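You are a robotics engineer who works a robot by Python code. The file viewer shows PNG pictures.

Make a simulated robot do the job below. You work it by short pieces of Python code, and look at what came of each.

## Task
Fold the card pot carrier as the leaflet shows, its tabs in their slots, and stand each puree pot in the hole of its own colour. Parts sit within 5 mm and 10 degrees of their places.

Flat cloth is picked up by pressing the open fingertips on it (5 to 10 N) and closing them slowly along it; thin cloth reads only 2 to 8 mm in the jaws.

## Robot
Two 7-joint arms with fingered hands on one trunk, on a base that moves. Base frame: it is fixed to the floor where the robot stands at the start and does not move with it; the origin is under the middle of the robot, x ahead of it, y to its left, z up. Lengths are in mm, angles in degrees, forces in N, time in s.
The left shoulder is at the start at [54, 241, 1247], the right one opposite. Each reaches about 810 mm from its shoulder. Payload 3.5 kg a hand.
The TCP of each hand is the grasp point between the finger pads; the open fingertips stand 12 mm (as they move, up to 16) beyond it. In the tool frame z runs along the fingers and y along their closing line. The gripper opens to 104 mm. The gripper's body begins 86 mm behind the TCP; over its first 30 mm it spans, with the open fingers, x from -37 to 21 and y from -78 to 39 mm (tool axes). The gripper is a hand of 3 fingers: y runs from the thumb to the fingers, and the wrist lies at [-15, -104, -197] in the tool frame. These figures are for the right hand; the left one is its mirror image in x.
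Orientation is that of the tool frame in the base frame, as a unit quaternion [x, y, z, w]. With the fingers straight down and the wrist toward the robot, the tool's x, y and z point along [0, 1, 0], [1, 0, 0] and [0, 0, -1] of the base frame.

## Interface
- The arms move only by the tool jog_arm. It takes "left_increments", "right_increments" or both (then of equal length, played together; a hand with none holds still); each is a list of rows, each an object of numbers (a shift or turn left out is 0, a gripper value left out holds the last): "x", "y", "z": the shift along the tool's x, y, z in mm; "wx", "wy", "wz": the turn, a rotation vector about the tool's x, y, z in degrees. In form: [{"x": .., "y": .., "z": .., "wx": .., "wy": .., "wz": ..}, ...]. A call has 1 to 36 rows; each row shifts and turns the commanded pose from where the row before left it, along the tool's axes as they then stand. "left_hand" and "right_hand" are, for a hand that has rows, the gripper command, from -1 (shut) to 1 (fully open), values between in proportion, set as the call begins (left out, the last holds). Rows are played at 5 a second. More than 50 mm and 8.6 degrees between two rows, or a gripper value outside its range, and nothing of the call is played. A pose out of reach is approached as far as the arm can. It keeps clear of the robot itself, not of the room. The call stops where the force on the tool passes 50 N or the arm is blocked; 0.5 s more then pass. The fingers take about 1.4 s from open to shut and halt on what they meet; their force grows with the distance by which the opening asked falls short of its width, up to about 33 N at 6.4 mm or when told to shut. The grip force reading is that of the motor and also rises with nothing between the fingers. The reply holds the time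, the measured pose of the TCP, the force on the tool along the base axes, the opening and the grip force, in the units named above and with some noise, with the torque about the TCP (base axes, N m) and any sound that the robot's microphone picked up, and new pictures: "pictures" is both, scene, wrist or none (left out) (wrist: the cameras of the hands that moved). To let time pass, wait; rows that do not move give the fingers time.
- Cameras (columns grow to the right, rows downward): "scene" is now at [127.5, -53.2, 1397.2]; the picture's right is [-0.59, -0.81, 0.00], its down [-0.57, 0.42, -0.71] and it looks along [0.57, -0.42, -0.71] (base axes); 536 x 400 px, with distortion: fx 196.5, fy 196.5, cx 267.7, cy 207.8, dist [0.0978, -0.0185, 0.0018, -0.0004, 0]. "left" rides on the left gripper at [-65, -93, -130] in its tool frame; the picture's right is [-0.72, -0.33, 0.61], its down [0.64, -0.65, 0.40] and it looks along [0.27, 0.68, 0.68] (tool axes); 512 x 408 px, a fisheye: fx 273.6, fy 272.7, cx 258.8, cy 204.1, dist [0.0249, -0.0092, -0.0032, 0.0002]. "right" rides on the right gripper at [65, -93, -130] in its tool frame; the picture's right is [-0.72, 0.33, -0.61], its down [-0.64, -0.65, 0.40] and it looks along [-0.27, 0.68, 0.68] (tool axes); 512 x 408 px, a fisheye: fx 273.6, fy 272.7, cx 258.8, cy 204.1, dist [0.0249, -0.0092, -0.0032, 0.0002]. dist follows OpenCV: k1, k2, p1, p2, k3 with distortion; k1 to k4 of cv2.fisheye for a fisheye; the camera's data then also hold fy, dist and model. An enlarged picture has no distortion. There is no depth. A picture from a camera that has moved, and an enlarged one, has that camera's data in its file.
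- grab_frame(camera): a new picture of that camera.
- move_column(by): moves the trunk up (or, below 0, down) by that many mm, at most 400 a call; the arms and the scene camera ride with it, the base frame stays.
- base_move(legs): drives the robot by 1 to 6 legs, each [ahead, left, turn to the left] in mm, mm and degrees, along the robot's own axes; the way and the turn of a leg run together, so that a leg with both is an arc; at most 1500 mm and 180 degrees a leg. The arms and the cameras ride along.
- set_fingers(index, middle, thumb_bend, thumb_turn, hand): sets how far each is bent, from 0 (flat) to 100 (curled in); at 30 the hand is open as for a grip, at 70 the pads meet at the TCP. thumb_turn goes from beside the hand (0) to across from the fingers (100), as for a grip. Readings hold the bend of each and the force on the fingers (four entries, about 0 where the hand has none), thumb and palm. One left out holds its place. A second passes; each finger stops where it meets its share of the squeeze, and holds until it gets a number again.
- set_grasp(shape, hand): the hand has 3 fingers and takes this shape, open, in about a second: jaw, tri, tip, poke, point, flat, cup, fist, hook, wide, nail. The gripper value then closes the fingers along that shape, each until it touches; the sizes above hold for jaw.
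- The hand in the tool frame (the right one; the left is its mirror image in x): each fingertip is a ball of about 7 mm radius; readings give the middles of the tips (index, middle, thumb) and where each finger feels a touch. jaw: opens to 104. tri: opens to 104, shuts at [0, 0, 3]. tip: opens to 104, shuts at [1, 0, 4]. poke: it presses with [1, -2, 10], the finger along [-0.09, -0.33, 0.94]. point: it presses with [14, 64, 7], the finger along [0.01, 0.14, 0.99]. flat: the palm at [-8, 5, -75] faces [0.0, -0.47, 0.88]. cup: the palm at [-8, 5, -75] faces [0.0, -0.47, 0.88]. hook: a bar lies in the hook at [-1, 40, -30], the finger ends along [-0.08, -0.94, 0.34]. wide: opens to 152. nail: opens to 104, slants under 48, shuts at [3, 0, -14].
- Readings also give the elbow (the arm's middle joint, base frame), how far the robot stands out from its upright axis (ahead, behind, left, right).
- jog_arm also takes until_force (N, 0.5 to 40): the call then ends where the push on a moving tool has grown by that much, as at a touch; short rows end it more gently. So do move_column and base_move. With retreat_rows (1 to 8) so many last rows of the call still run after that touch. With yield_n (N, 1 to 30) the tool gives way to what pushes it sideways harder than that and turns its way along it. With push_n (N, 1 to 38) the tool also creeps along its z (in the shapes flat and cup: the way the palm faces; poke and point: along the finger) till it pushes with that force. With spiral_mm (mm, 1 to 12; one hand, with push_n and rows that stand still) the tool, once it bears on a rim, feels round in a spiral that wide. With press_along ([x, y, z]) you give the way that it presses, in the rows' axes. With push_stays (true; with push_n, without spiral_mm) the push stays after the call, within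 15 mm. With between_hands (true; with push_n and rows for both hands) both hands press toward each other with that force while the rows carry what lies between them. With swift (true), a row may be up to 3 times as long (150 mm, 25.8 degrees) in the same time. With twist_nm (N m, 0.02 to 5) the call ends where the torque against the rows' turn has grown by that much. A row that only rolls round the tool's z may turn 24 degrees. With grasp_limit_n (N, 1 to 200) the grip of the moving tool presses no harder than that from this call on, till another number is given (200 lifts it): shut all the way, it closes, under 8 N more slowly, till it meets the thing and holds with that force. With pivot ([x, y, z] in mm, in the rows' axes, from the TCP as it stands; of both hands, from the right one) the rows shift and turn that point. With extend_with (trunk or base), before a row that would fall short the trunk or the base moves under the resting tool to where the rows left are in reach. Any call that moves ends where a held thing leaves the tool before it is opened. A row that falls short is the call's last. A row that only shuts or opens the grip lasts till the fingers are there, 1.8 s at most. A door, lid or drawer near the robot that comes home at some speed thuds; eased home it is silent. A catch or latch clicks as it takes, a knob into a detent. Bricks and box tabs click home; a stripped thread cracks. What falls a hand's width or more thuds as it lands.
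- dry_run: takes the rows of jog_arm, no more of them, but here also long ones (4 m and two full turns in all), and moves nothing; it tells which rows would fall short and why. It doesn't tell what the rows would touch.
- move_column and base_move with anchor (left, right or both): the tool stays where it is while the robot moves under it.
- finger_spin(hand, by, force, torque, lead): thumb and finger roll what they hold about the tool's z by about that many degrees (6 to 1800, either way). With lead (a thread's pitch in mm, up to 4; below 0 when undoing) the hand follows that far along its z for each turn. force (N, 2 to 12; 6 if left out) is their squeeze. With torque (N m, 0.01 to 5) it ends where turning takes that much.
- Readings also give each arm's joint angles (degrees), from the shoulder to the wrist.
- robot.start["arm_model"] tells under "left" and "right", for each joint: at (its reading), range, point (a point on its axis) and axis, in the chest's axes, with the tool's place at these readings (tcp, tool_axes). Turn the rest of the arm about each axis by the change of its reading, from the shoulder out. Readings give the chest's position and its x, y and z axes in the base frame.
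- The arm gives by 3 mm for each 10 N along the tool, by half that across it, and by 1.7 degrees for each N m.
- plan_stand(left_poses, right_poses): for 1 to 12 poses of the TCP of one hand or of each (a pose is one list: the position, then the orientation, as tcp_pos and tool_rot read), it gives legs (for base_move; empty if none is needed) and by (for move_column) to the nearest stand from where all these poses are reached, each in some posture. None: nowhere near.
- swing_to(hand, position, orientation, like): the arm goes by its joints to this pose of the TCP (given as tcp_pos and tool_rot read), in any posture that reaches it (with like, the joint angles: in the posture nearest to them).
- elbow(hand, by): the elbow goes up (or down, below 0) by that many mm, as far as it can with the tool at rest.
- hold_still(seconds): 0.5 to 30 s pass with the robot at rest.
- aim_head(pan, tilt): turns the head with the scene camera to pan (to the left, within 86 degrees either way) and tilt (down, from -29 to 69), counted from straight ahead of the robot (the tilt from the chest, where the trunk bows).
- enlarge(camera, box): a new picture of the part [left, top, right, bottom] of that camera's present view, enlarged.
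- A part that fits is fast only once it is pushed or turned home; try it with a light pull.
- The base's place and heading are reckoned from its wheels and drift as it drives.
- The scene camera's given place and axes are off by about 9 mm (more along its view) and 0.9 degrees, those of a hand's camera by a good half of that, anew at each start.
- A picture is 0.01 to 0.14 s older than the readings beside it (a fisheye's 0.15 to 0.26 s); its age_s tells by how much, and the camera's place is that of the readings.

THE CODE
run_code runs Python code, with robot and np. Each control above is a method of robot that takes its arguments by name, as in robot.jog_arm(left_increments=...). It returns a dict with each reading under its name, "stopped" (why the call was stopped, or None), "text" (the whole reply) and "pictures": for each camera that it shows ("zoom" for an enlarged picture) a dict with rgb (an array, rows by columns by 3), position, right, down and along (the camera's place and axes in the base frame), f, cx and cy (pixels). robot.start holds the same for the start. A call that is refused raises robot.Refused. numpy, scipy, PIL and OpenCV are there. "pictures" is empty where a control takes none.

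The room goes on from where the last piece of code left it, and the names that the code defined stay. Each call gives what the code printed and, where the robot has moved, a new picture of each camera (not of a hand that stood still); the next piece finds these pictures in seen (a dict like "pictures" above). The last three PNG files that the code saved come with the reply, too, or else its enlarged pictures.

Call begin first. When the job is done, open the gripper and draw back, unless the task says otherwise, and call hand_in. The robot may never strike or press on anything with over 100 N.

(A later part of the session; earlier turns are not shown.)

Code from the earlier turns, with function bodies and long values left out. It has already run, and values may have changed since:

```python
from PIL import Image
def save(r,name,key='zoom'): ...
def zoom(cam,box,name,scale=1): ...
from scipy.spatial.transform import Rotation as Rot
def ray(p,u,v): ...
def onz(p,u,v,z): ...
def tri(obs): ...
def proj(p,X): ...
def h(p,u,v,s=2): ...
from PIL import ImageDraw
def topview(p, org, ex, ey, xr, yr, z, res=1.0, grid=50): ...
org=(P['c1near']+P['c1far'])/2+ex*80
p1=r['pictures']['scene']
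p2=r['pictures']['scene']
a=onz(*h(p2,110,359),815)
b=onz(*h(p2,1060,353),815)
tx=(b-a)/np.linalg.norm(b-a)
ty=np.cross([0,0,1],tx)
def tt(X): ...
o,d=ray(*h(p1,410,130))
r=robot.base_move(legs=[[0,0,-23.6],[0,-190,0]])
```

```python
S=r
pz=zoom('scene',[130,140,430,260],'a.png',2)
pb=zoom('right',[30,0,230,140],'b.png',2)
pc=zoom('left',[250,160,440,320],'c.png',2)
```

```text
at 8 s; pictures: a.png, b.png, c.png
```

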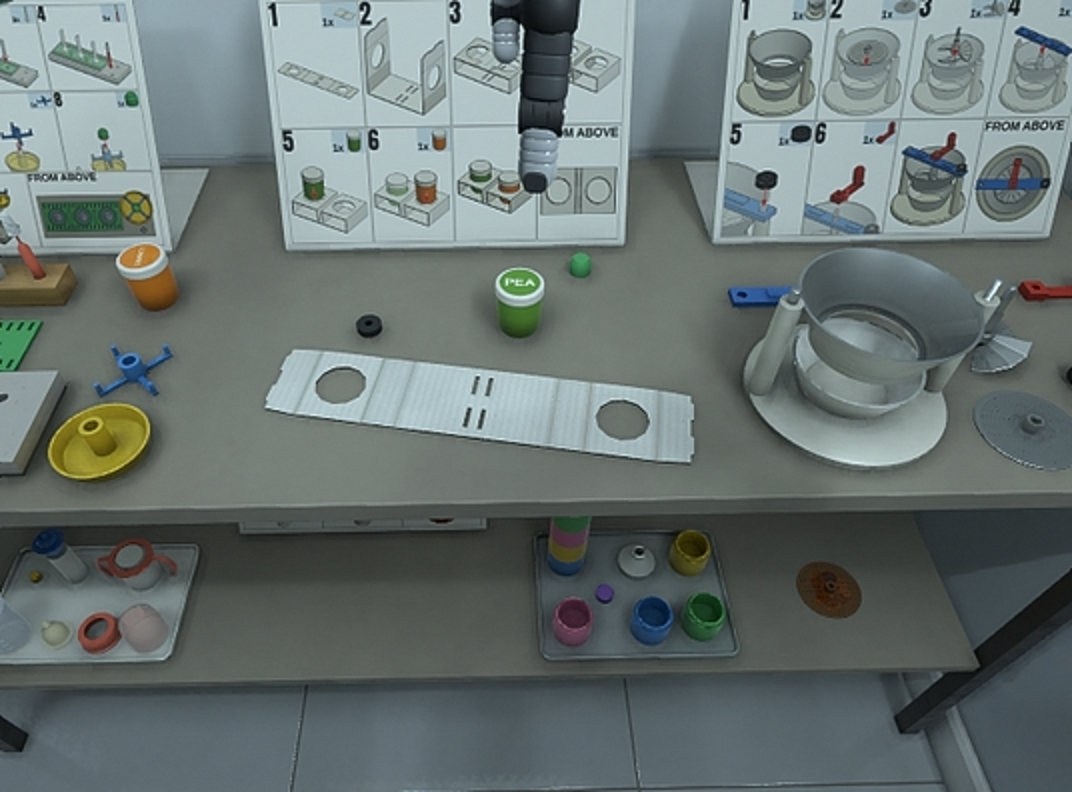

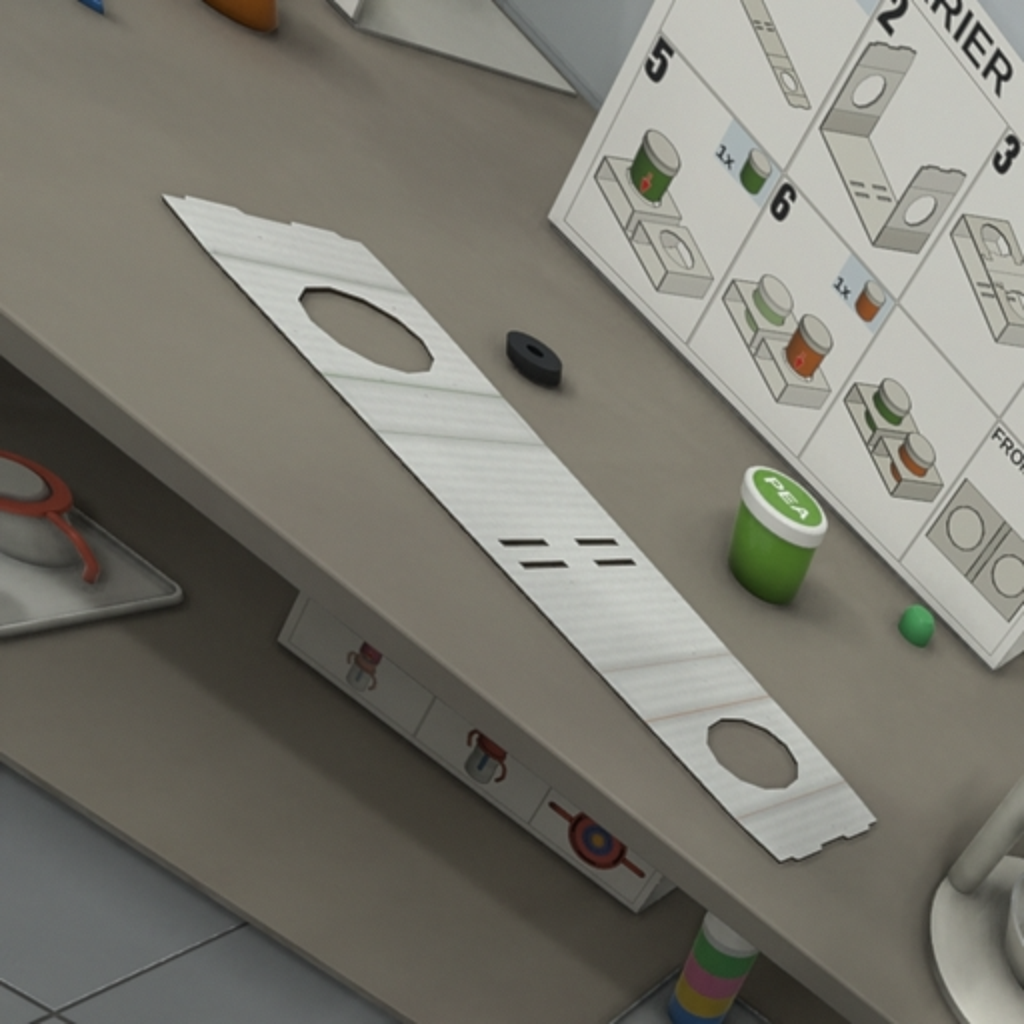

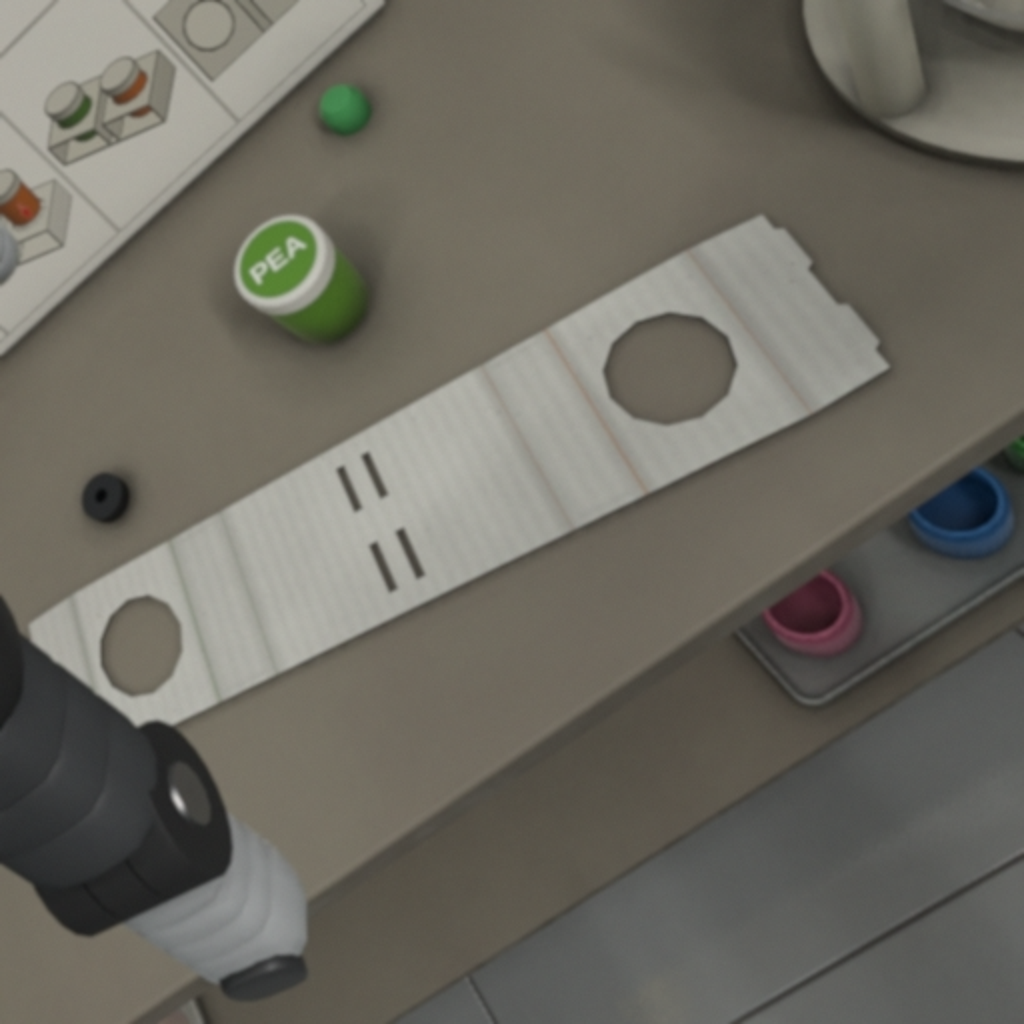

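```python
for nm,obs in dict(Rnear=[(691,462),(781,861),(889,367)],Rfar=[(692,396),(877,821),(763,214)],Lfar=[(293,350),(362,243),(29,625)]).items():
    print(nm,tri([h(pz,*obs[0]),h(pb,*obs[1]),h(pc,*obs[2])]))
a=onz(*h(pz,10,511),815); b=onz(*h(pz,1060,494),815); print(a,b)
a2=onz(*h(pc,310,897),815); b2=onz(*h(pc,1020,405),815); print(a2,b2)
tx=(b-a)/np.linalg.norm(b-a); ty=np.cross([0,0,1],tx); print(np.degrees(np.arctan2(ty[1],ty[0])))
tx2=(b2-a2)/np.linalg.norm(b2-a2); ty2=np.cross([0,0,1],tx2); print(np.degrees(np.arctan2(ty2[1],ty2[0])))
print(a@ty,b@ty,a2@ty,b2@ty)
```

```text
Rnear (array([ 361.3, -596.5,  814.7]), [3.0, 4.5, 1.7])
Rfar (array([ 431.2, -644.9,  817.7]), [2.3, 3.9, 1.7])
Lfar (array([ 681.1, -284.9,  809.7]), [4.5, 4.2, 4.8])
[576.2  13.6 815. ] [ 181.5 -888.   815. ]
[ 452.8 -281.4  815. ] [ 317.  -596.9  815. ]
-23.64292017340971
-23.2780496017407
522.4168403520696 522.4168403520696 527.6210371571786 529.8079779513663
at 8 s; pictures: none, as the robot has not moved
```

```python
lib = r'''
YAW=np.radians(-23.6)
RT=np.array([[np.sin(YAW),np.cos(YAW),0],[-np.cos(YAW),np.sin(YAW),0],[0,0,1.]])  # columns: table X,Y,Z in base
OT=RT@np.array([200.,525.,815.])
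def b2t(p): return RT.T@(np.array(p,float)-OT)
def t2b(p): return RT@np.array(p,float)+OT
ST={}; CMD={}
def upd(r):
    ST.update({k:v for k,v in r.items() if k!='pictures'}); return r
def pose(hand):
    return b2t(ST[hand+'_tcp_pos']), RT.T@Rot.from_quat(ST[hand+'_tool_rot']).as_matrix()
def force(hand): return RT.T@np.array(ST[hand+'_force'])
def torque(hand): return RT.T@np.array(ST[hand+'_wrist_torque'])
def tips(hand):
    p,R=pose(hand); return np.array(ST[hand+'_fingertips'])@R.T+p
def Rzy(z,y):
    z=np.array(z,float);z/=np.linalg.norm(z);y=np.array(y,float);y=y-z*(y@z);y/=np.linalg.norm(y)
    return np.stack([np.cross(y,z),y,z],1)
def rot(ax,deg):
    a=np.array({'x':[1,0,0],'y':[0,1,0],'z':[0,0,1]}[ax] if isinstance(ax,str) else ax,float)
    return Rot.from_rotvec(a/np.linalg.norm(a)*np.radians(deg)).as_matrix()
def bpose(p,R): return [float(x) for x in t2b(p)],[float(x) for x in Rot.from_matrix(RT@R).as_quat()]
def mkrows(start,poses,dmax=30,amax=7):
    p,R=start; rows=[]
    for q,Q in poses:
        q=np.array(q,float)
        rv=Rot.from_matrix(R.T@Q).as_rotvec()
        n=max(1,int(np.ceil(np.linalg.norm(q-p)/dmax-1e-6)),int(np.ceil(np.degrees(np.linalg.norm(rv))/amax-1e-6)))
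        p0,R0=p,R
        for i in range(1,n+1):
            pn=p0+(q-p0)*i/n; Rn=R0@Rot.from_rotvec(rv*i/n).as_matrix()
            d=R.T@(pn-p); w=np.degrees(rv/n)
            rows.append(dict(x=float(d[0]),y=float(d[1]),z=float(d[2]),wx=float(w[0]),wy=float(w[1]),wz=float(w[2])))
            p,R=pn,Rn
    return rows,(p,R)
def show(hand):
    p,R=pose(hand)
    print(hand,'p',p,'z',np.round(R[:,2],3).tolist(),'y',np.round(R[:,1],3).tolist(),'F',force(hand),'M',np.round(torque(hand),2).tolist(),'w',ST[hand+'_width'],'ff',ST[hand+'_finger forces'],'q',np.round(ST[hand+'_joint angles']).tolist())
def extra(r):
    out=[l for l in r['text'].split('\n') if not any(l.startswith(k+':') for k in KEYS)]
    if r.get('stopped'): print('STOPPED:',r['stopped'])
    for l in out:
        if l.strip(): print('  >',l)
def go(hand,poses,dmax=30,amax=7,grip=None,cmd=False,still=0,quiet=False,**kw):
    if isinstance(poses,tuple): poses=[poses]
    start=CMD[hand] if cmd and hand in CMD else pose(hand)
    rows,end=mkrows(start,poses,dmax,amax); rows+= [dict(x=0.)]*still
    r=None
    for i in range(0,len(rows),36):
        a={hand+'_increments':rows[i:i+36]}
        if grip is not None: a[hand+'_hand']=float(grip)
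        r=upd(robot.jog_arm(**a,**kw)); extra(r)
        if r.get('stopped'): break
    CMD[hand]=end if not r.get('stopped') else pose(hand)
    if not quiet: show(hand)
    return r
def rel(hand,d,cmd=False,**kw):
    p,R=CMD[hand] if cmd and hand in CMD else pose(hand)
    return go(hand,[(p+np.array(d,float),R)],cmd=cmd,**kw)
def dry(hand,poses):
    if isinstance(poses,tuple): poses=[poses]
    rows,end=mkrows(pose(hand),poses,1e4,60)
    r=robot.dry_run(**{hand+'_increments':rows}); print(r['text']); return r
def swing(hand,p,R,like=None):
    a,b=bpose(p,R); kw={} if like is None else dict(like=[float(x) for x in like])
    r=upd(robot.swing_to(hand=hand,position=a,orientation=b,**kw)); extra(r); CMD[hand]=(np.array(p,float),R); show(hand); return r
AM=robot.start['arm_model']
def chest():
    return b2t(ST['chest position']), RT.T@np.array(ST['chest axes']).T
def fk(hand,q,ch=None):
    m=AM[hand]; c,C=ch or chest()
    R=np.eye(3);t=np.zeros(3);P=[];A=[]
    for i in range(7):
        pt=np.array(m['point'][i]);ax=np.array(m['axis'][i]);ax=ax/np.linalg.norm(ax)
        P.append(C@(R@pt+t)+c);A.append(C@R@ax)
        Ri=Rot.from_rotvec(ax*np.radians(q[i]-m['at'][i])).as_matrix()
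        t=t+R@(pt-Ri@pt);R=R@Ri
    return C@(R@np.array(m['tcp'])+t)+c, C@R@np.array(m['tool_axes']).T, np.array(P),np.array(A)
def ik(hand,p,R,q0,ch=None,it=60,center=0.0):
    q=np.array(q0,float);rg=np.array(AM[hand]['range']);mid=rg.mean(1);half=(rg[:,1]-rg[:,0])/2
    for k in range(it):
        pp,RR,P,A=fk(hand,q,ch)
        e=np.r_[(np.array(p)-pp)/200,Rot.from_matrix(R@RR.T).as_rotvec()]
        if np.linalg.norm(e)<1e-3 and (center==0 or k>it//2): break
        J=np.vstack([np.cross(A,pp-P).T/200,A.T])
        Ji=J.T@np.linalg.inv(J@J.T+1e-3*np.eye(6))
        dq=Ji@e
        if center and k<=it//2: dq+=(np.eye(7)-Ji@J)@(-center*((q-mid)/half)**3)
        dq=np.degrees(dq);dq*=min(1,20/max(1e-9,np.abs(dq).max()))
        q=np.clip(q+dq,rg[:,0],rg[:,1])
    return q,np.linalg.norm(e)
def camT(p):
    q=dict(p); q['position']=b2t(p['position'])
    for k in ('right','down','along'): q[k]=RT.T@np.array(p[k])
    return q
'''
open('lib.py','w').write(lib); exec(lib)
KEYS=[k for k in robot.start.keys()]
upd(S)
for hd in ('left','right'):
    show(hd); pp,RR,P,A=fk(hd,ST[hd+'_joint angles']); print(pp,RR[:,2],RR[:,1]); print(P)
print(chest())
topview(camT(pz),(0,0),(1,0),(0,1),(-550,550),(-100,500),0).save('a.png')
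```

```text
left p [ 33.  -58.1 407.1] z [-0.002, 0.001, -1.0] y [0.018, 1.0, 0.001] F [ 0.3 -1.   0.9] M [-0.02, 0.0, -0.03] w 103.5 ff [0.0, 0.0, 0.0, 0.0, 0.0, 0.0] q [99.0, 3.0, -60.0, 94.0, 55.0, -115.0, 74.0]
[ 32.  -57.7 407.5] [ 0.  0. -1.] [0. 1. 0.]
[[-177.  -470.9  431.5]
 [-244.  -469.4  431.5]
 [-246.7 -379.1  437.5]
 [-228.2 -168.8  465.8]
 [-149.9 -147.1  512.1]
 [  14.6 -161.8  604.7]
 [  15.3 -128.7  560.7]]
right p [ 373.4 -191.7  231.9] z [0.0, 0.0, -1.0] y [0.021, 1.0, 0.0] F [-0.3  0.3 -0.1] M [0.03, -0.03, 0.0] w 103.7 ff [0.1, 0.0, 0.1, 0.1, 0.0, 0.1] q [-14.0, 59.0, 36.0, 144.0, 60.0, -90.0, 31.0]
[ 373.5 -192.7  232.1] [ 0.  0. -1.] [0. 1. 0.]
[[ 169.9 -478.5  431.6]
 [ 236.9 -479.9  431.7]
 [ 314.1 -497.1  387.6]
 [ 503.3 -510.7  290.5]
 [ 480.7 -430.1  332.5]
 [ 386.4 -297.5  429.2]
 [ 387.1 -264.4  385.4]]
(array([  -4. , -494.6,  433.5]), array([[ 0. , -1. ,  0. ],
       [ 1. ,  0. ,  0.1],
       [-0.1, -0. ,  1. ]]))
at 8 s; pictures: a.png
```

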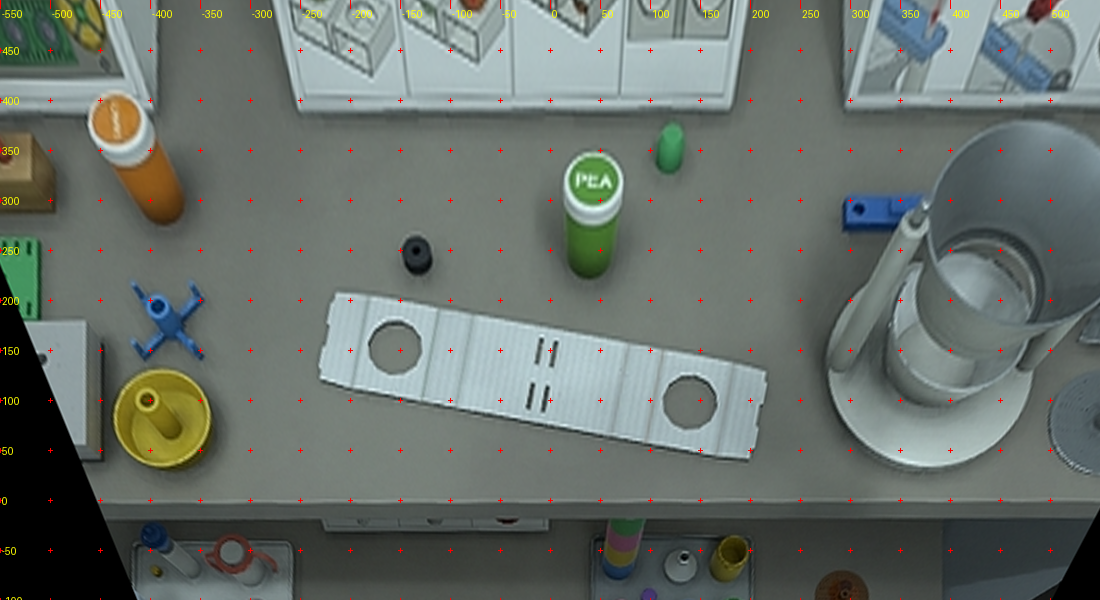

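```python
def wingpts(a1,a2,a3,side=-1,X0=0,L0=80,L1=35,L2=71,L3=34):
    # side=-1 left wing. returns hinge points (X,Z) c1,c2,c3,end
    p=np.array([X0+side*L0,1.5]);out=[p];a=0
    for L,da in ((L1,a1),(L2,a2),(L3,a3)):
        a+=np.radians(da); p=p+L*np.array([side*np.cos(a),np.sin(a)]);out.append(p)
    return np.array(out)
def Rroll(a,side=-1,thumb_in=True):
    a=np.radians(a); n=np.array([-side*np.sin(a),0,np.cos(a)])
    return Rzy([0,1,0],-n if thumb_in else n)
path=[(0,0,0),(30,0,0),(60,0,0),(90,0,0),(90,30,0),(90,60,0),(90,90,0),(90,80,45),(90,80,90),(90,80,120)]
rng=np.random.default_rng(0)
c0,C0=chest()
for dz in (0,-120,-240):
    ch=(c0+[0,0,dz],C0); res=[]
    for t in range(14):
        rg=np.array(AM['left']['range']); q=rng.uniform(rg[:,0],rg[:,1])*0.7; q[3]=90; q[1]=abs(q[1])*.5;qs=[];ok=True
        for a in path:
            w=wingpts(*a); m=(w[2]+w[3])/2
            q,e=ik('left',[m[0],-18,m[1]],Rroll(sum(a)),q,ch,it=40,center=0.2)
            if e>0.01: ok=False;break
            qs.append(q)
        if ok:
            qs=np.array(qs); res.append((np.minimum(qs-rg[:,0],rg[:,1]-qs).min(),np.abs(np.diff(qs,axis=0)).max(),qs))
    res.sort(key=lambda x:x[1]); print(dz,[(round(a),round(b)) for a,b,_ in res])
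    if res: print(np.round(res[0][2]))
```

```text
0 []
-120 [(0, 66), (0, 66), (0, 66), (0, 66)]
[[  -2.  -23.    4.  122.  -10.  -60.  163.]
 [   0.  -20.  -13.  123.  -44.  -65.  165.]
 [   8.  -12.  -31.  114.  -70.  -77.  164.]
 [  17.   -9.  -46.   99.  -86.  -86.  157.]
 [  23.   -5.  -57.   85.  -96.  -89.  146.]
 [  28.   -2.  -66.   73. -102.  -88.  134.]
 [  31.    4.  -75.   67. -106.  -82.  119.]
 [  33.   18.  -77.   85. -103.  -62.   87.]
 [  28.   27.  -65.  104.  -73.  -29.   21.]
 [  37.   31.  -71.  113.  -26.  -41.  -37.]]
-240 [(0, 71), (0, 71), (0, 71), (0, 71)]
[[ 12. -23.  -1. 135. -17. -86. 165.]
 [ 18. -21. -17. 133. -45. -90. 154.]
 [ 23. -18. -33. 123. -67. -91. 144.]
 [ 27. -14. -45. 110. -82. -90. 135.]
 [ 29.  -8. -54. 101. -91. -86. 124.]
 [ 31.  -0. -61.  96. -97. -79. 112.]
 [ 32.   9. -67.  95. -99. -70.  97.]
 [ 32.  21. -65. 109. -88. -47.  63.]
 [ 40.  31. -65. 123. -35. -40.  -8.]
 [ 54.  32. -70. 128.  -5. -57. -45.]]
at 8 s; pictures: none, as the robot has not moved
```

```python
Rdn=Rzy([0,0,-1],[0,1,0])
dry('left',([-250,-100,300],Rzy([0,0,-1],[0.5,1,0])))
dry('right',([100,0,260],Rzy([0,0,-1],[-1,1,0])))
r=go('left',([-250,-100,350],Rzy([0,0,-1],[0.5,1,0])))
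r=go('right',([150,-30,290],Rzy([0,0,-1],[-1,1,0])))
r=upd(robot.move_column(by=-110)); extra(r); show('left'); show('right'); print(chest())
```

```text
every row is in reach
left fingertips at the last pose, as now bent (base frame): [[443.0, -173.0, 1112.0], [457.0, -163.0, 1111.0], [373.0, -80.0, 1113.0]]
every row is in reach
right fingertips at the last pose, as now bent (base frame): [[412.0, -459.0, 1072.0], [419.0, -475.0, 1071.0], [305.0, -507.0, 1073.0]]
  > left joints allow a turn about the tool's z of: [190.0, -160.0]
left p [-250.9 -100.3  350. ] z [0.003, 0.003, -1.0] y [0.451, 0.893, 0.004] F [ 0.5 -0.2 -0.5] M [-0.02, 0.01, 0.0] w 103.5 ff [0.0, 0.0, 0.0, 0.1, 0.0, 0.0] q [91.0, 71.0, -60.0, 127.0, 86.0, -80.0, 30.0]
  > right joints allow a turn about the tool's z of: [180.0, -150.0]
right p [152.  -30.5 289.8] z [0.002, -0.0, -1.0] y [-0.708, 0.707, -0.002] F [-0.4 -0.4 -0.4] M [-0.01, -0.04, -0.01] w 103.7 ff [0.0, 0.1, 0.1, 0.1, 0.1, 0.0] q [65.0, 35.0, -37.0, 107.0, 67.0, -91.0, 6.0]
left p [-249.4  -99.6  241.2] z [0.001, 0.001, -1.0] y [0.451, 0.893, 0.002] F [-0.4  0.8  0.3] M [0.04, 0.01, 0.04] w 103.5 ff [0.0, 0.0, 0.1, 0.1, 0.0, 0.0] q [76.0, 69.0, -34.0, 133.0, 85.0, -89.0, 33.0]
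right p [151.2 -31.5 180.5] z [-0.002, 0.002, -1.0] y [-0.708, 0.707, 0.003] F [ 0.   0.2 -1.2] M [-0.02, 0.0, 0.03] w 103.7 ff [0.0, 0.0, 0.1, 0.0, 0.0, 0.0] q [68.0, 37.0, -35.0, 116.0, 68.0, -94.0, 12.0]
(array([  -2. , -462.7,  324.2]), array([[ 0. , -1. ,  0. ],
       [ 1. ,  0. ,  0.2],
       [-0.2,  0. ,  1. ]]))
at 15 s; pictures: scene, right, left
```

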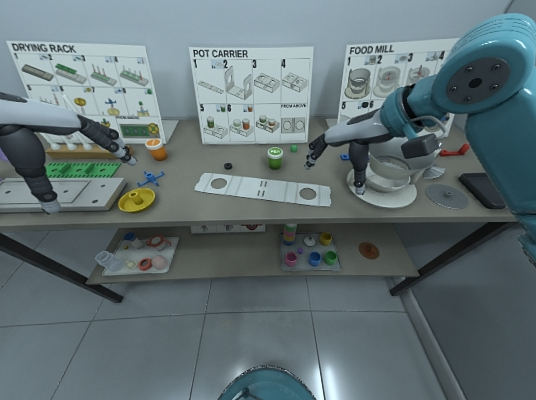

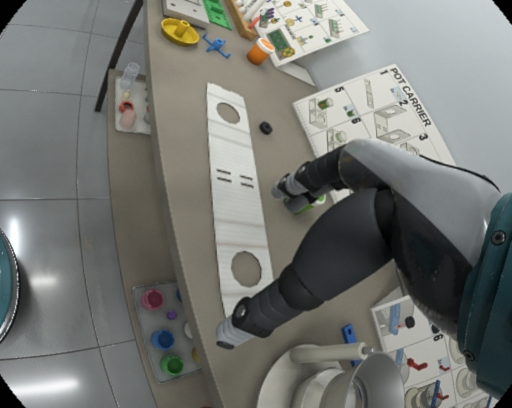

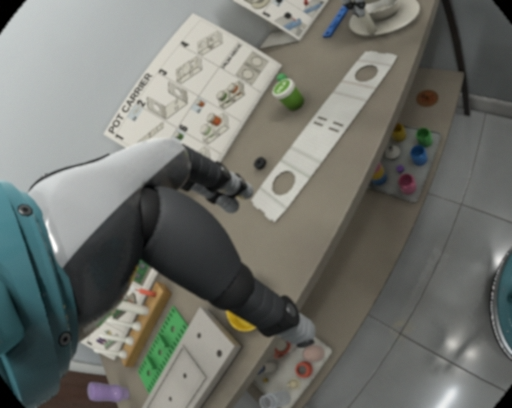

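```python
lib2=r'''
CAL={c:np.zeros(6) for c in ('scene','left','right')}
def calib(p,cam,cal=None):
    c=CAL[cam] if cal is None else cal
    q=dict(p); Rm=np.stack([p['right'],p['down'],p['along']],1)
    U,_,Vt=np.linalg.svd(Rm); Rm=U@Vt
    q['position']=p['position']+Rm@c[:3]; Rn=Rm@Rot.from_rotvec(np.radians(c[3:])).as_matrix()
    q['right'],q['down'],q['along']=Rn.T; return q
def frame(cam):
    p=camT(robot.grab_frame(camera=cam)['pictures'][cam]); q=calib(p,cam); q['raw']=p; q['cam']=cam; return q
def look(cam,X,rad,name=None,scale=2,fr=None):
    fr=fr or frame(cam); X=np.array(X,float)
    d=X-fr['position']; d/=np.linalg.norm(d); a=np.cross(d,fr['down']);a/=np.linalg.norm(a);b=np.cross(d,a)
    uv=proj(fr,[X+rad*s for s in (a,-a,b,-b)]); H,W=fr['rgb'].shape[:2]
    box=[int(max(0,uv[:,0].min())),int(max(0,uv[:,1].min())),int(min(W,uv[:,0].max()+1)),int(min(H,uv[:,1].max()+1))]
    if box[2]-box[0]<10 or box[3]-box[1]<10: print('out of view',cam,box); return None
    p=camT(robot.enlarge(camera=cam,box=box)['pictures']['zoom']); q=calib(p,cam); q['raw']=p; q['cam']=cam
    if name: savep(q,name,scale)
    return q
def savep(q,name,scale=2,segs=None,dots=None):
    im=Image.fromarray(q['rgb']); im=im.resize((int(im.width*scale),int(im.height*scale)),Image.BICUBIC)
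    d=ImageDraw.Draw(im)
    for s in (segs or []):
        uv=(proj(q,s)+0.5)*scale-0.5; d.line([tuple(x) for x in uv],fill=(255,0,0))
    if dots is not None:
        for u,v in (proj(q,dots)+0.5)*scale-0.5: d.ellipse([u-2,v-2,u+2,v+2],outline=(255,0,255))
    if name: im.save(name)
    return im
'''
open('lib2.py','w').write(lib2); exec(lib2)
r=go('right',([30,40,110],Rzy([0,0,-1],[-1,0.6,0])))
cc=np.array([-10,125,3.]); cu=np.array([np.cos(np.radians(-10.3)),np.sin(np.radians(-10.3)),0]); cv=np.cross([0,0,1],cu)
q1=look('right',cc,55); q2=look('right',cc-150*cu,75)
topview(q1,cc,cu,cv,(-50,50),(-55,55),3,res=0.12,grid=10).save('a.png')
topview(q2,cc,cu,cv,(-230,-70),(-55,55),3,res=0.15,grid=10).save('b.png')
savep(q1,'c.png')
```

```text
> right joints allow a turn about the tool's z of: [150.0, -70.0]
right p [ 31.8  43.5 110.5] z [0.002, -0.006, -1.0] y [-0.857, 0.515, -0.005] F [-0.  -0.4  0.3] M [0.01, 0.0, -0.01] w 103.7 ff [0.1, 0.0, 0.1, 0.0, 0.0, 0.0] q [72.0, 16.0, -47.0, 86.0, 62.0, -81.0, -8.0]
at 16 s; pictures: scene, right, a.png, b.png, c.png
```

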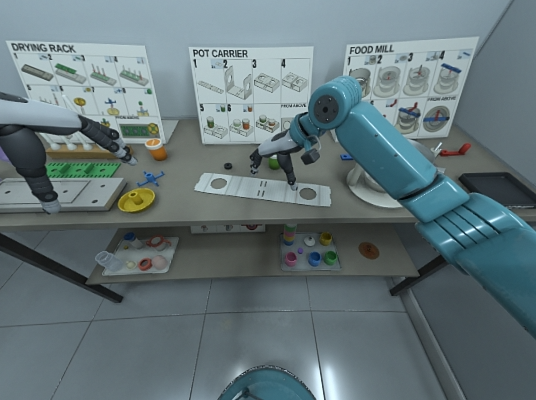

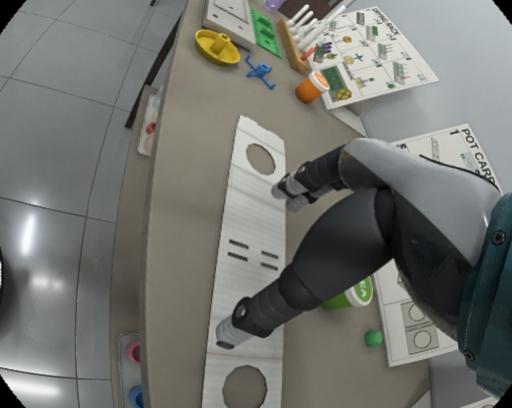

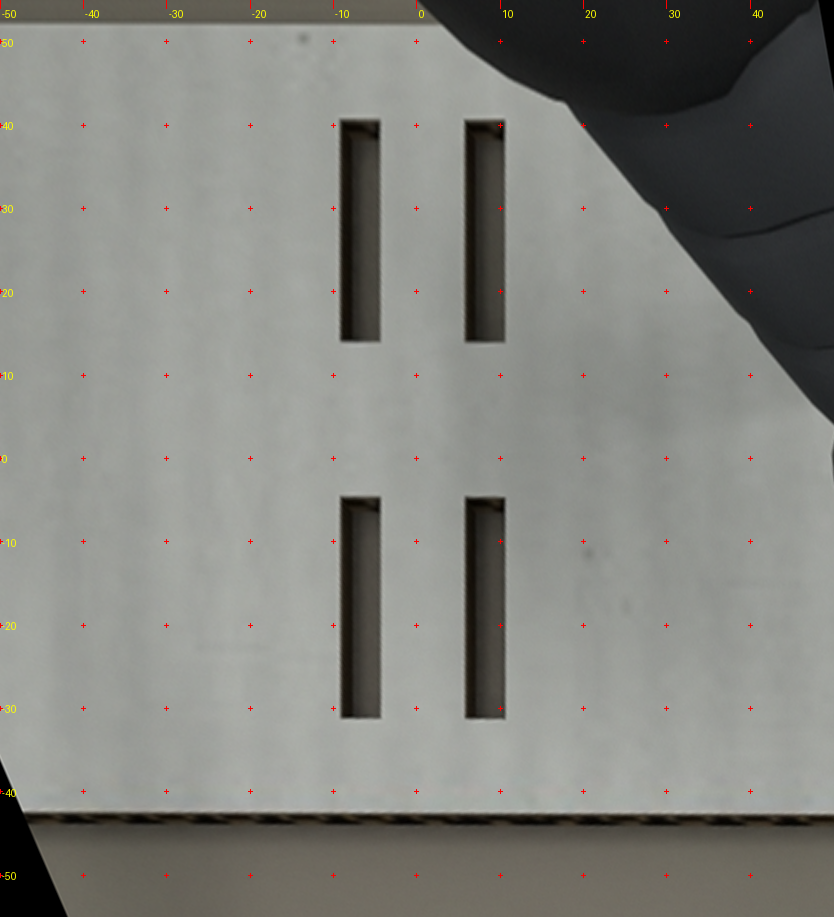

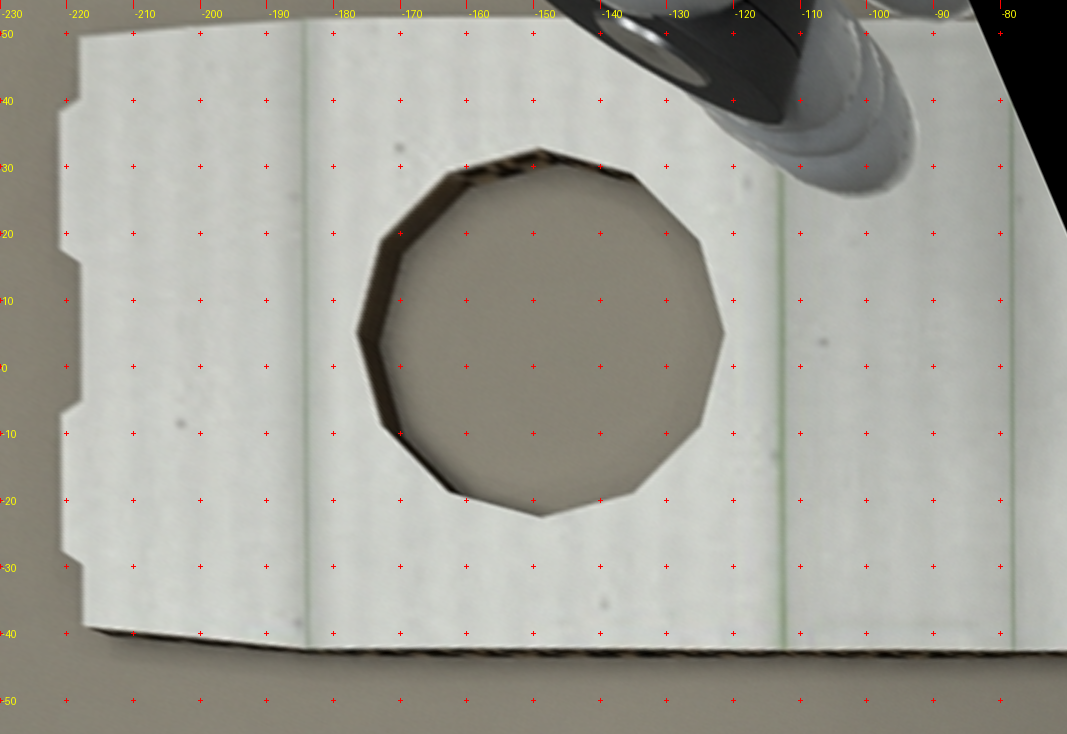

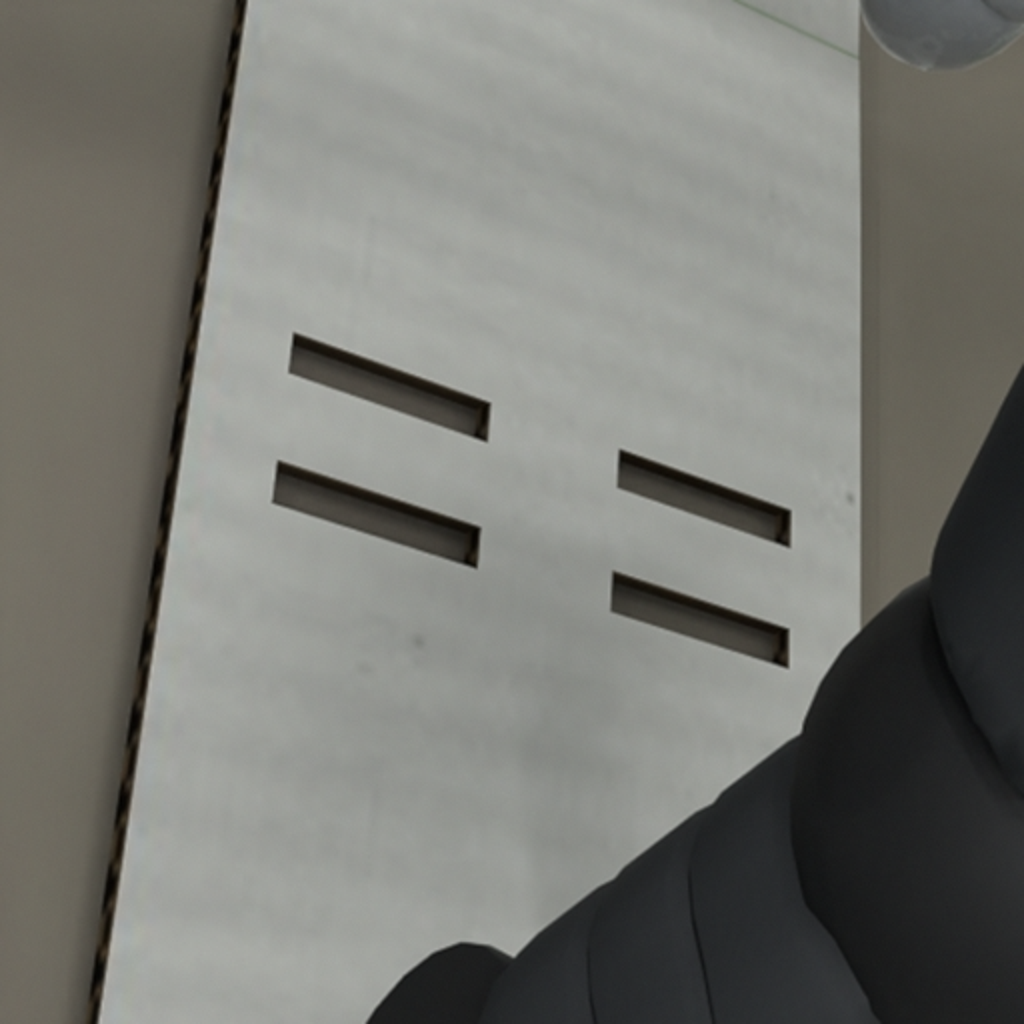

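```python
from scipy import ndimage as ndi
from scipy.optimize import least_squares
FE={'s0':(-7.5,-22.6),'s1':(7.5,-22.6),'s2':(-7.5,22.6),'s3':(7.5,22.6),'hL':(-149.5,0),'hR':(149.5,0)}
def rect(q,c,u,v,xr,yr,z,res):
    return np.array(topview(q,c,u,v,xr,yr,z,res=res,grid=0)).astype(float)
def detect(cam,c,u,z=3,keep=None):
    v=np.cross([0,0,1],u); out=[]; fr=frame(cam)
    for grp,off,rad in (('s',0,52),('hL',-149.5,50),('hR',149.5,50)):
        q=look(cam,c+off*u,rad,fr=fr)
        if q is None: continue
        res=0.25; xr=(off-45,off+45); yr=(-55,55)
        im=rect(q,c,u,v,xr,yr,z,res); g=im.mean(2)
        hi=np.percentile(g,75); 
        lo=np.percentile(g[g>5],20) if grp!='s' else hi*0.45
        m=g<(hi+lo)/2 if grp!='s' else g<hi*0.7
        lab,n=ndi.label(m); bl=[]
        for i in range(1,n+1):
            mm=ndi.binary_fill_holes(lab==i); a=mm.sum()*res*res; yy,xx=np.nonzero(mm)
            if xx.min()==0 or yy.min()==0 or xx.max()==g.shape[1]-1 or yy.max()==g.shape[0]-1: continue
            x=xr[0]+xx.mean()*res; y=yr[1]-yy.mean()*res; w=np.ptp(xx)*res; hh=np.ptp(yy)*res
            if grp=='s' and 80<a<190 and 22<hh<30 and w<8: bl.append((x,y,a))
            if grp!='s' and 1900<a<2500 and 49<w<58 and 49<hh<58: bl.append((x,y,a))
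        if grp=='s':
            if len(bl)!=4: continue
            bl.sort(key=lambda b:b[1]); bl=sorted(bl[:2])+sorted(bl[2:]); names=['s0','s1','s2','s3']
        else:
            if len(bl)!=1: continue
            names=[grp]
        for nm,(x,y,a) in zip(names,bl):
            X=c+x*u+y*v; X[2]=z; uv=proj(q,X)[0]
            raw={k:w for k,w in q['raw'].items() if k!='rgb'}
            out.append(dict(cam=cam,name=nm,raw=raw,uv=uv,X=X,a=a))
    print(cam,[(o['name'],np.round(o['X'][:2],1).tolist()) for o in out if o['name'] in ('s0','hL','hR')])
    return out
cc=cc+0.8*cu+4.8*cv
OBS=[]
for cam in ('right','left','scene'): OBS+=detect(cam,cc,cu)
r=go('right',([120,-20,100],Rzy([0,0.2,-1],[-0.3,1,0])),quiet=True); OBS+=detect('right',cc,cu)
r=go('right',([120,-40,200],Rzy([-0.2,0.3,-1],[-1,1,0])),quiet=True); OBS+=detect('right',cc,cu)
r=go('right',([-30,0,130],Rzy([0,0.3,-1],[-1,0.2,0])),quiet=True); OBS+=detect('right',cc,cu)
r=go('right',([60,-40,70],Rzy([-0.3,0.6,-1],[-1,1,0])),quiet=True); OBS+=detect('right',cc,cu)
r=go('right',([230,-100,150],Rzy([-0.3,0.3,-1],[-1,1,0]))); OBS+=detect('right',cc,cu); OBS+=detect('scene',cc,cu)
```

```text
right [('s0', [-19.9, 108.6]), ('hL', [-155.7, 156.8]), ('hR', [138.2, 102.3])]
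left [('s0', [-7.1, 104.5]), ('hL', [-139.7, 152.0]), ('hR', [148.2, 97.7])]
scene [('s0', [-19.8, 102.8]), ('hL', [-155.2, 150.8]), ('hR', [139.3, 96.3])]
  > right joints allow a turn about the tool's z of: [30.0, -230.0]
right [('s0', [-6.5, 118.3]), ('hL', [-142.9, 169.3]), ('hR', [155.4, 110.1])]
  > right joints allow a turn about the tool's z of: [130.0, -200.0]
right [('s0', [-21.2, 114.3]), ('hL', [-158.7, 163.0])]
  > right joints allow a turn about the tool's z of: [110.0, -150.0]
out of view right [131, 412, 226, 408]
right [('hL', [-162.5, 157.7])]
  > right joints allow a turn about the tool's z of: [60.0, -290.0]
right []
  > right joints allow a turn about the tool's z of: [0.0, 0.0]
right p [227.6 -99.2 150. ] z [-0.274, 0.272, -0.922] y [-0.657, 0.648, 0.387] F [-0.4 -0.2  0. ] M [-0.03, -0.01, -0.02] w 103.7 ff [0.0, 0.0, 0.0, 0.0, 0.0, 0.1] q [27.0, 88.0, -22.0, 137.0, 82.0, -27.0, 2.0]
right [('s0', [-26.3, 119.4]), ('hL', [-164.4, 168.9]), ('hR', [134.7, 112.9])]
scene [('s0', [-19.9, 102.7]), ('hL', [-155.2, 150.7]), ('hR', [139.3, 96.2])]
at 25 s; pictures: scene, right, 072_zoom.png, 073_zoom.png, 074_zoom.png
```

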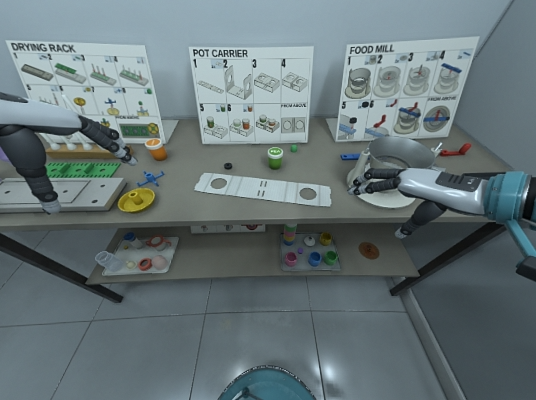

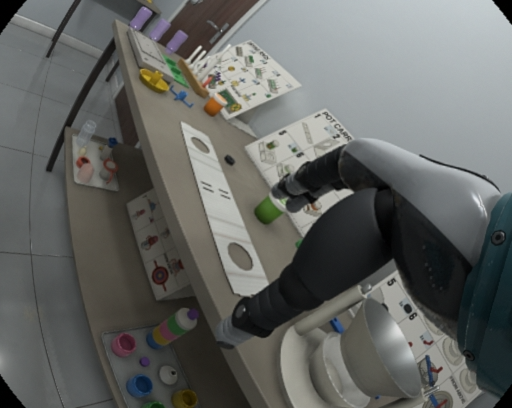

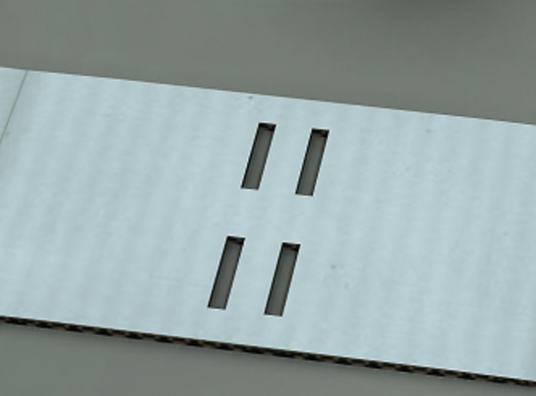

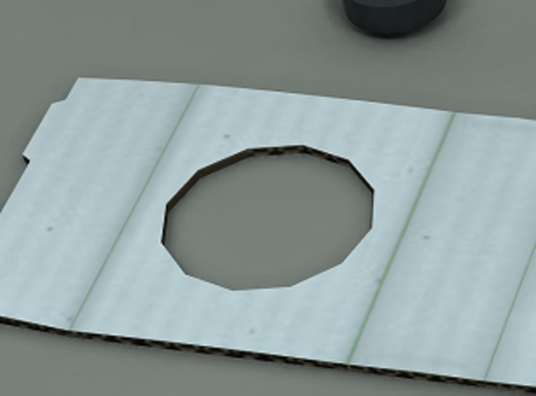

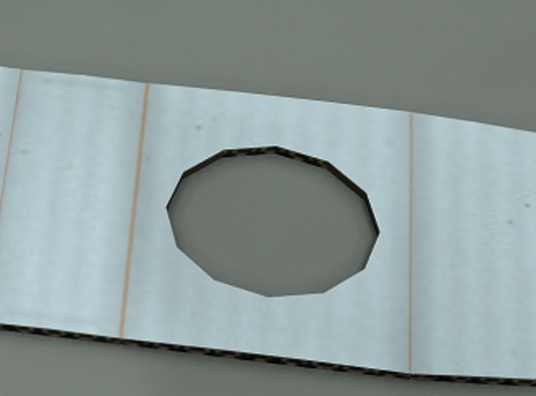

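```python
def wait(t=0.5):
    r=upd(robot.hold_still(seconds=t)); 
    for l in r['text'].split('\n'):
        if 'sound' in l or 'hear' in l: print('  >',l)
    return r
_extra=extra
def extra(r):
    out=[l for l in r['text'].split('\n') if not any(l.startswith(k+':') for k in KEYS) and 'joints allow a turn' not in l]
    if r.get('stopped'): print('STOPPED:',r['stopped'])
    for l in out:
        if l.strip(): print('  >',l)
OBS=[]; wait(1)
for cam in ('right','left','scene'): OBS+=detect(cam,cc,cu)
for p,z,y in [([120,-20,100],[0,0.2,-1],[-0.3,1,0]),([120,-40,200],[-0.2,0.3,-1],[-1,1,0]),([30,0,130],[0,0.1,-1],[-1,0.2,0]),([30,40,110],[0,0,-1],[-1,0.6,0]),([100,-40,70],[-0.2,0.2,-1],[-1,1,0]),([230,-120,200],[0,0,-1],[-1,1,0])]:
    r=go('right',(p,Rzy(z,y)),quiet=True); wait(1); OBS+=detect('right',cc,cu)
for p,z,y in [([-140,0,100],[0,0.2,-1],[0.3,1,0]),([-140,-20,200],[0.2,0.3,-1],[1,1,0]),([-50,20,130],[0,0.1,-1],[1,0.2,0]),([-50,50,110],[0,0,-1],[1,0.6,0]),([-120,-20,70],[0.2,0.2,-1],[1,1,0]),([-230,-120,200],[0,0,-1],[1,1,0])]:
    r=go('left',(p,Rzy(z,y)),quiet=True); wait(1); OBS+=detect('left',cc,cu)
OBS+=detect('scene',cc,cu)
Image.new('RGB',(8,8)).save('a.png')
```

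```text
right [('s0', [-26.8, 120.6]), ('hL', [-165.0, 170.0]), ('hR', [134.4, 114.5])]
left [('s0', [-7.9, 104.6]), ('hL', [-140.4, 152.0]), ('hR', [147.2, 97.8])]
scene [('s0', [-19.8, 102.7]), ('hL', [-155.2, 150.7]), ('hR', [139.3, 96.1])]
right [('s0', [-12.1, 116.0]), ('hL', [-149.5, 164.2]), ('hR', [149.2, 110.4])]
right [('s0', [-19.1, 112.7]), ('hL', [-155.2, 161.0])]
right []
right [('hL', [-156.2, 158.1])]
right []
right [('s0', [-20.2, 110.4]), ('hL', [-155.2, 158.3]), ('hR', [137.2, 104.3])]
left [('s0', [-8.8, 105.4]), ('hL', [-142.5, 153.3]), ('hR', [148.2, 98.9])]
left [('s0', [-2.2, 105.7]), ('hR', [155.5, 99.2])]
left []
left [('s0', [-2.3, 98.6]), ('hR', [153.2, 92.1])]
left []
left [('s0', [-5.8, 102.8]), ('hR', [149.8, 96.5])]
scene [('s0', [-19.7, 102.7]), ('hL', [-155.1, 150.7]), ('hR', [139.4, 96.2])]
at 56 s; pictures: scene, right, left, a.png
```

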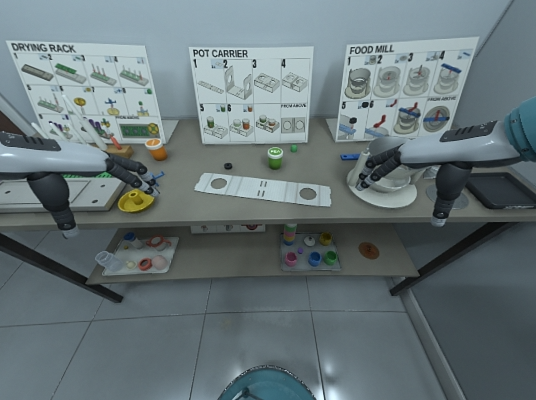

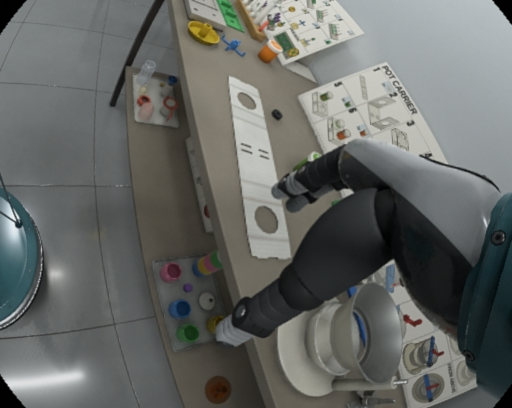

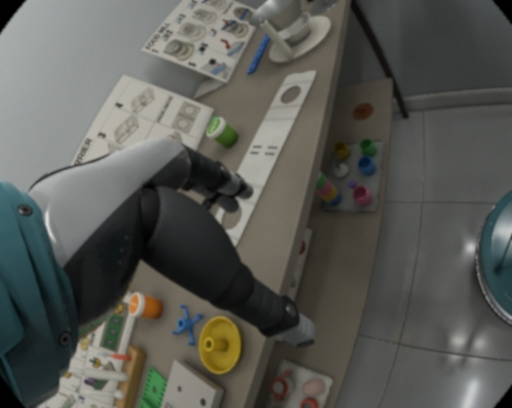

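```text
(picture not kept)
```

```python
cams=['scene','left','right']
def fitcal(OBS,zfix=None):
    def unpack(x): return {c:x[6*i:6*i+6] for i,c in enumerate(cams)},x[18:]
    def res(x):
        cal,g=unpack(x); c=np.array([g[0],g[1],g[2]]);u=np.array([np.cos(g[3]),np.sin(g[3]),0]);v=np.cross([0,0,1],u)
        out=[]
        for o in OBS:
            a,b=FE[o['name']]; X=c+g[4]*(a*u+b*v)
            q=calib(o['raw'],o['cam'],cal[o['cam']]); oo,d=ray(q,*o['uv']); e=(X-oo)-d*((X-oo)@d)
            out+=list(e/(1.0 if o['name'][0]=='h' else 2.0))
        for cm in cams:
            k=1 if cm=='scene' else 0.55
            out+=list(cal[cm][:3]/(6*k))+list(cal[cm][3:]/(0.6*k))
        if zfix is not None: out.append((g[2]-zfix)/0.2)
        return np.array(out)
    x0=np.r_[np.zeros(18),cc[0],cc[1],3,np.radians(-10.3),1]
    s=least_squares(res,x0); cal,g=unpack(s.x)
    e=s.fun[:3*len(OBS)].reshape(-1,3)*np.array([1.0 if o['name'][0]=='h' else 2.0 for o in OBS])[:,None]
    print(cal,g[:3],np.degrees(g[3]),g[4]); 
    for o,ee in zip(OBS,e):
        if o['name'] in('s0','hL','hR'): print(o['cam'],o['name'],ee,o['raw']['position'])
    return cal,g
cal,g=fitcal(OBS)
```

```text
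{'scene': array([ 4. ,  1.2,  6.2, -0.1,  0.4,  0.3]), 'left': array([-0.3,  3.2, -8. ,  0.2,  0.4,  0.2]), 'right': array([-8. ,  4.3, -6. , -0. , -0.1,  0.3])} [  1.3 112.6   8.7] -10.92971700995534 0.9728783906198677
right s0 [-0.6 -0.6 -0.1] [ 277.  -241.7  234.9]
right hL [-0.4 -0.5 -0.2] [ 277.  -241.7  234.9]
right hR [-0.1 -0.3 -0.5] [ 277.  -241.7  234.9]
left s0 [ 0.2 -0.5 -0.3] [-233.  -210.1  370.1]
left hL [ 0.1 -0.3 -0.3] [-233.  -210.1  370.1]
left hR [ 0.  -0.4 -0.3] [-233.  -210.1  370.1]
scene s0 [ 0.4 -0.1 -0.1] [   0.6 -346.5  462.6]
scene hL [0.1 0.1 0.1] [   0.6 -346.5  462.6]
scene hR [-0.3  0.  -0.1] [   0.6 -346.5  462.6]
right s0 [-0.8 -0.5 -0.3] [  85.1 -150.4  208.3]
right hL [-0.7 -0.5  0. ] [  85.1 -150.4  208.3]
right hR [ 0.6 -0.7 -0.7] [  85.1 -150.4  208.3]
right s0 [-0.2  0.6  0.7] [ 163.4 -182.8  286.1]
right hL [-0.1  0.8  1. ] [ 163.4 -182.8  286.1]
right hL [-0.  -0.7 -0.6] [ 77.1 -63.  241.7]
right s0 [0.1 0.3 0.2] [ 250.7 -231.5  330.9]
right hL [0.4 0.6 0.2] [ 250.7 -231.5  330.9]
right hR [0.4 0.2 0.1] [ 250.7 -231.5  330.9]
left s0 [ 0.8 -0.   0.3] [-105.3 -131.3  203.9]
left hL [0.5 0.2 0.3] [-105.3 -131.3  203.9]
left hR [ 0.4 -0.1  0.3] [-105.3 -131.3  203.9]
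left s0 [ 0.1 -0.2 -0.1] [-181.  -164.   288.7]
left hR [-0.2  0.1 -0.1] [-181.  -164.   288.7]
left s0 [-1.3  0.5 -0.2] [-93.7 -54.3 238.7]
left hR [-0.8  0.8 -0.4] [-93.7 -54.3 238.7]
left s0 [0.5 0.2 0.5] [-252.9 -235.6  328.1]
left hR [0.2 0.1 0.3] [-252.9 -235.6  328.1]
scene s0 [ 0.4 -0.1 -0.1] [   0.7 -346.6  462.9]
scene hL [0.1 0.1 0. ] [   0.7 -346.6  462.9]
scene hR [-0.3  0.  -0.1] [   0.7 -346.6  462.9]
at 56 s; pictures: none, as the robot has not moved
```

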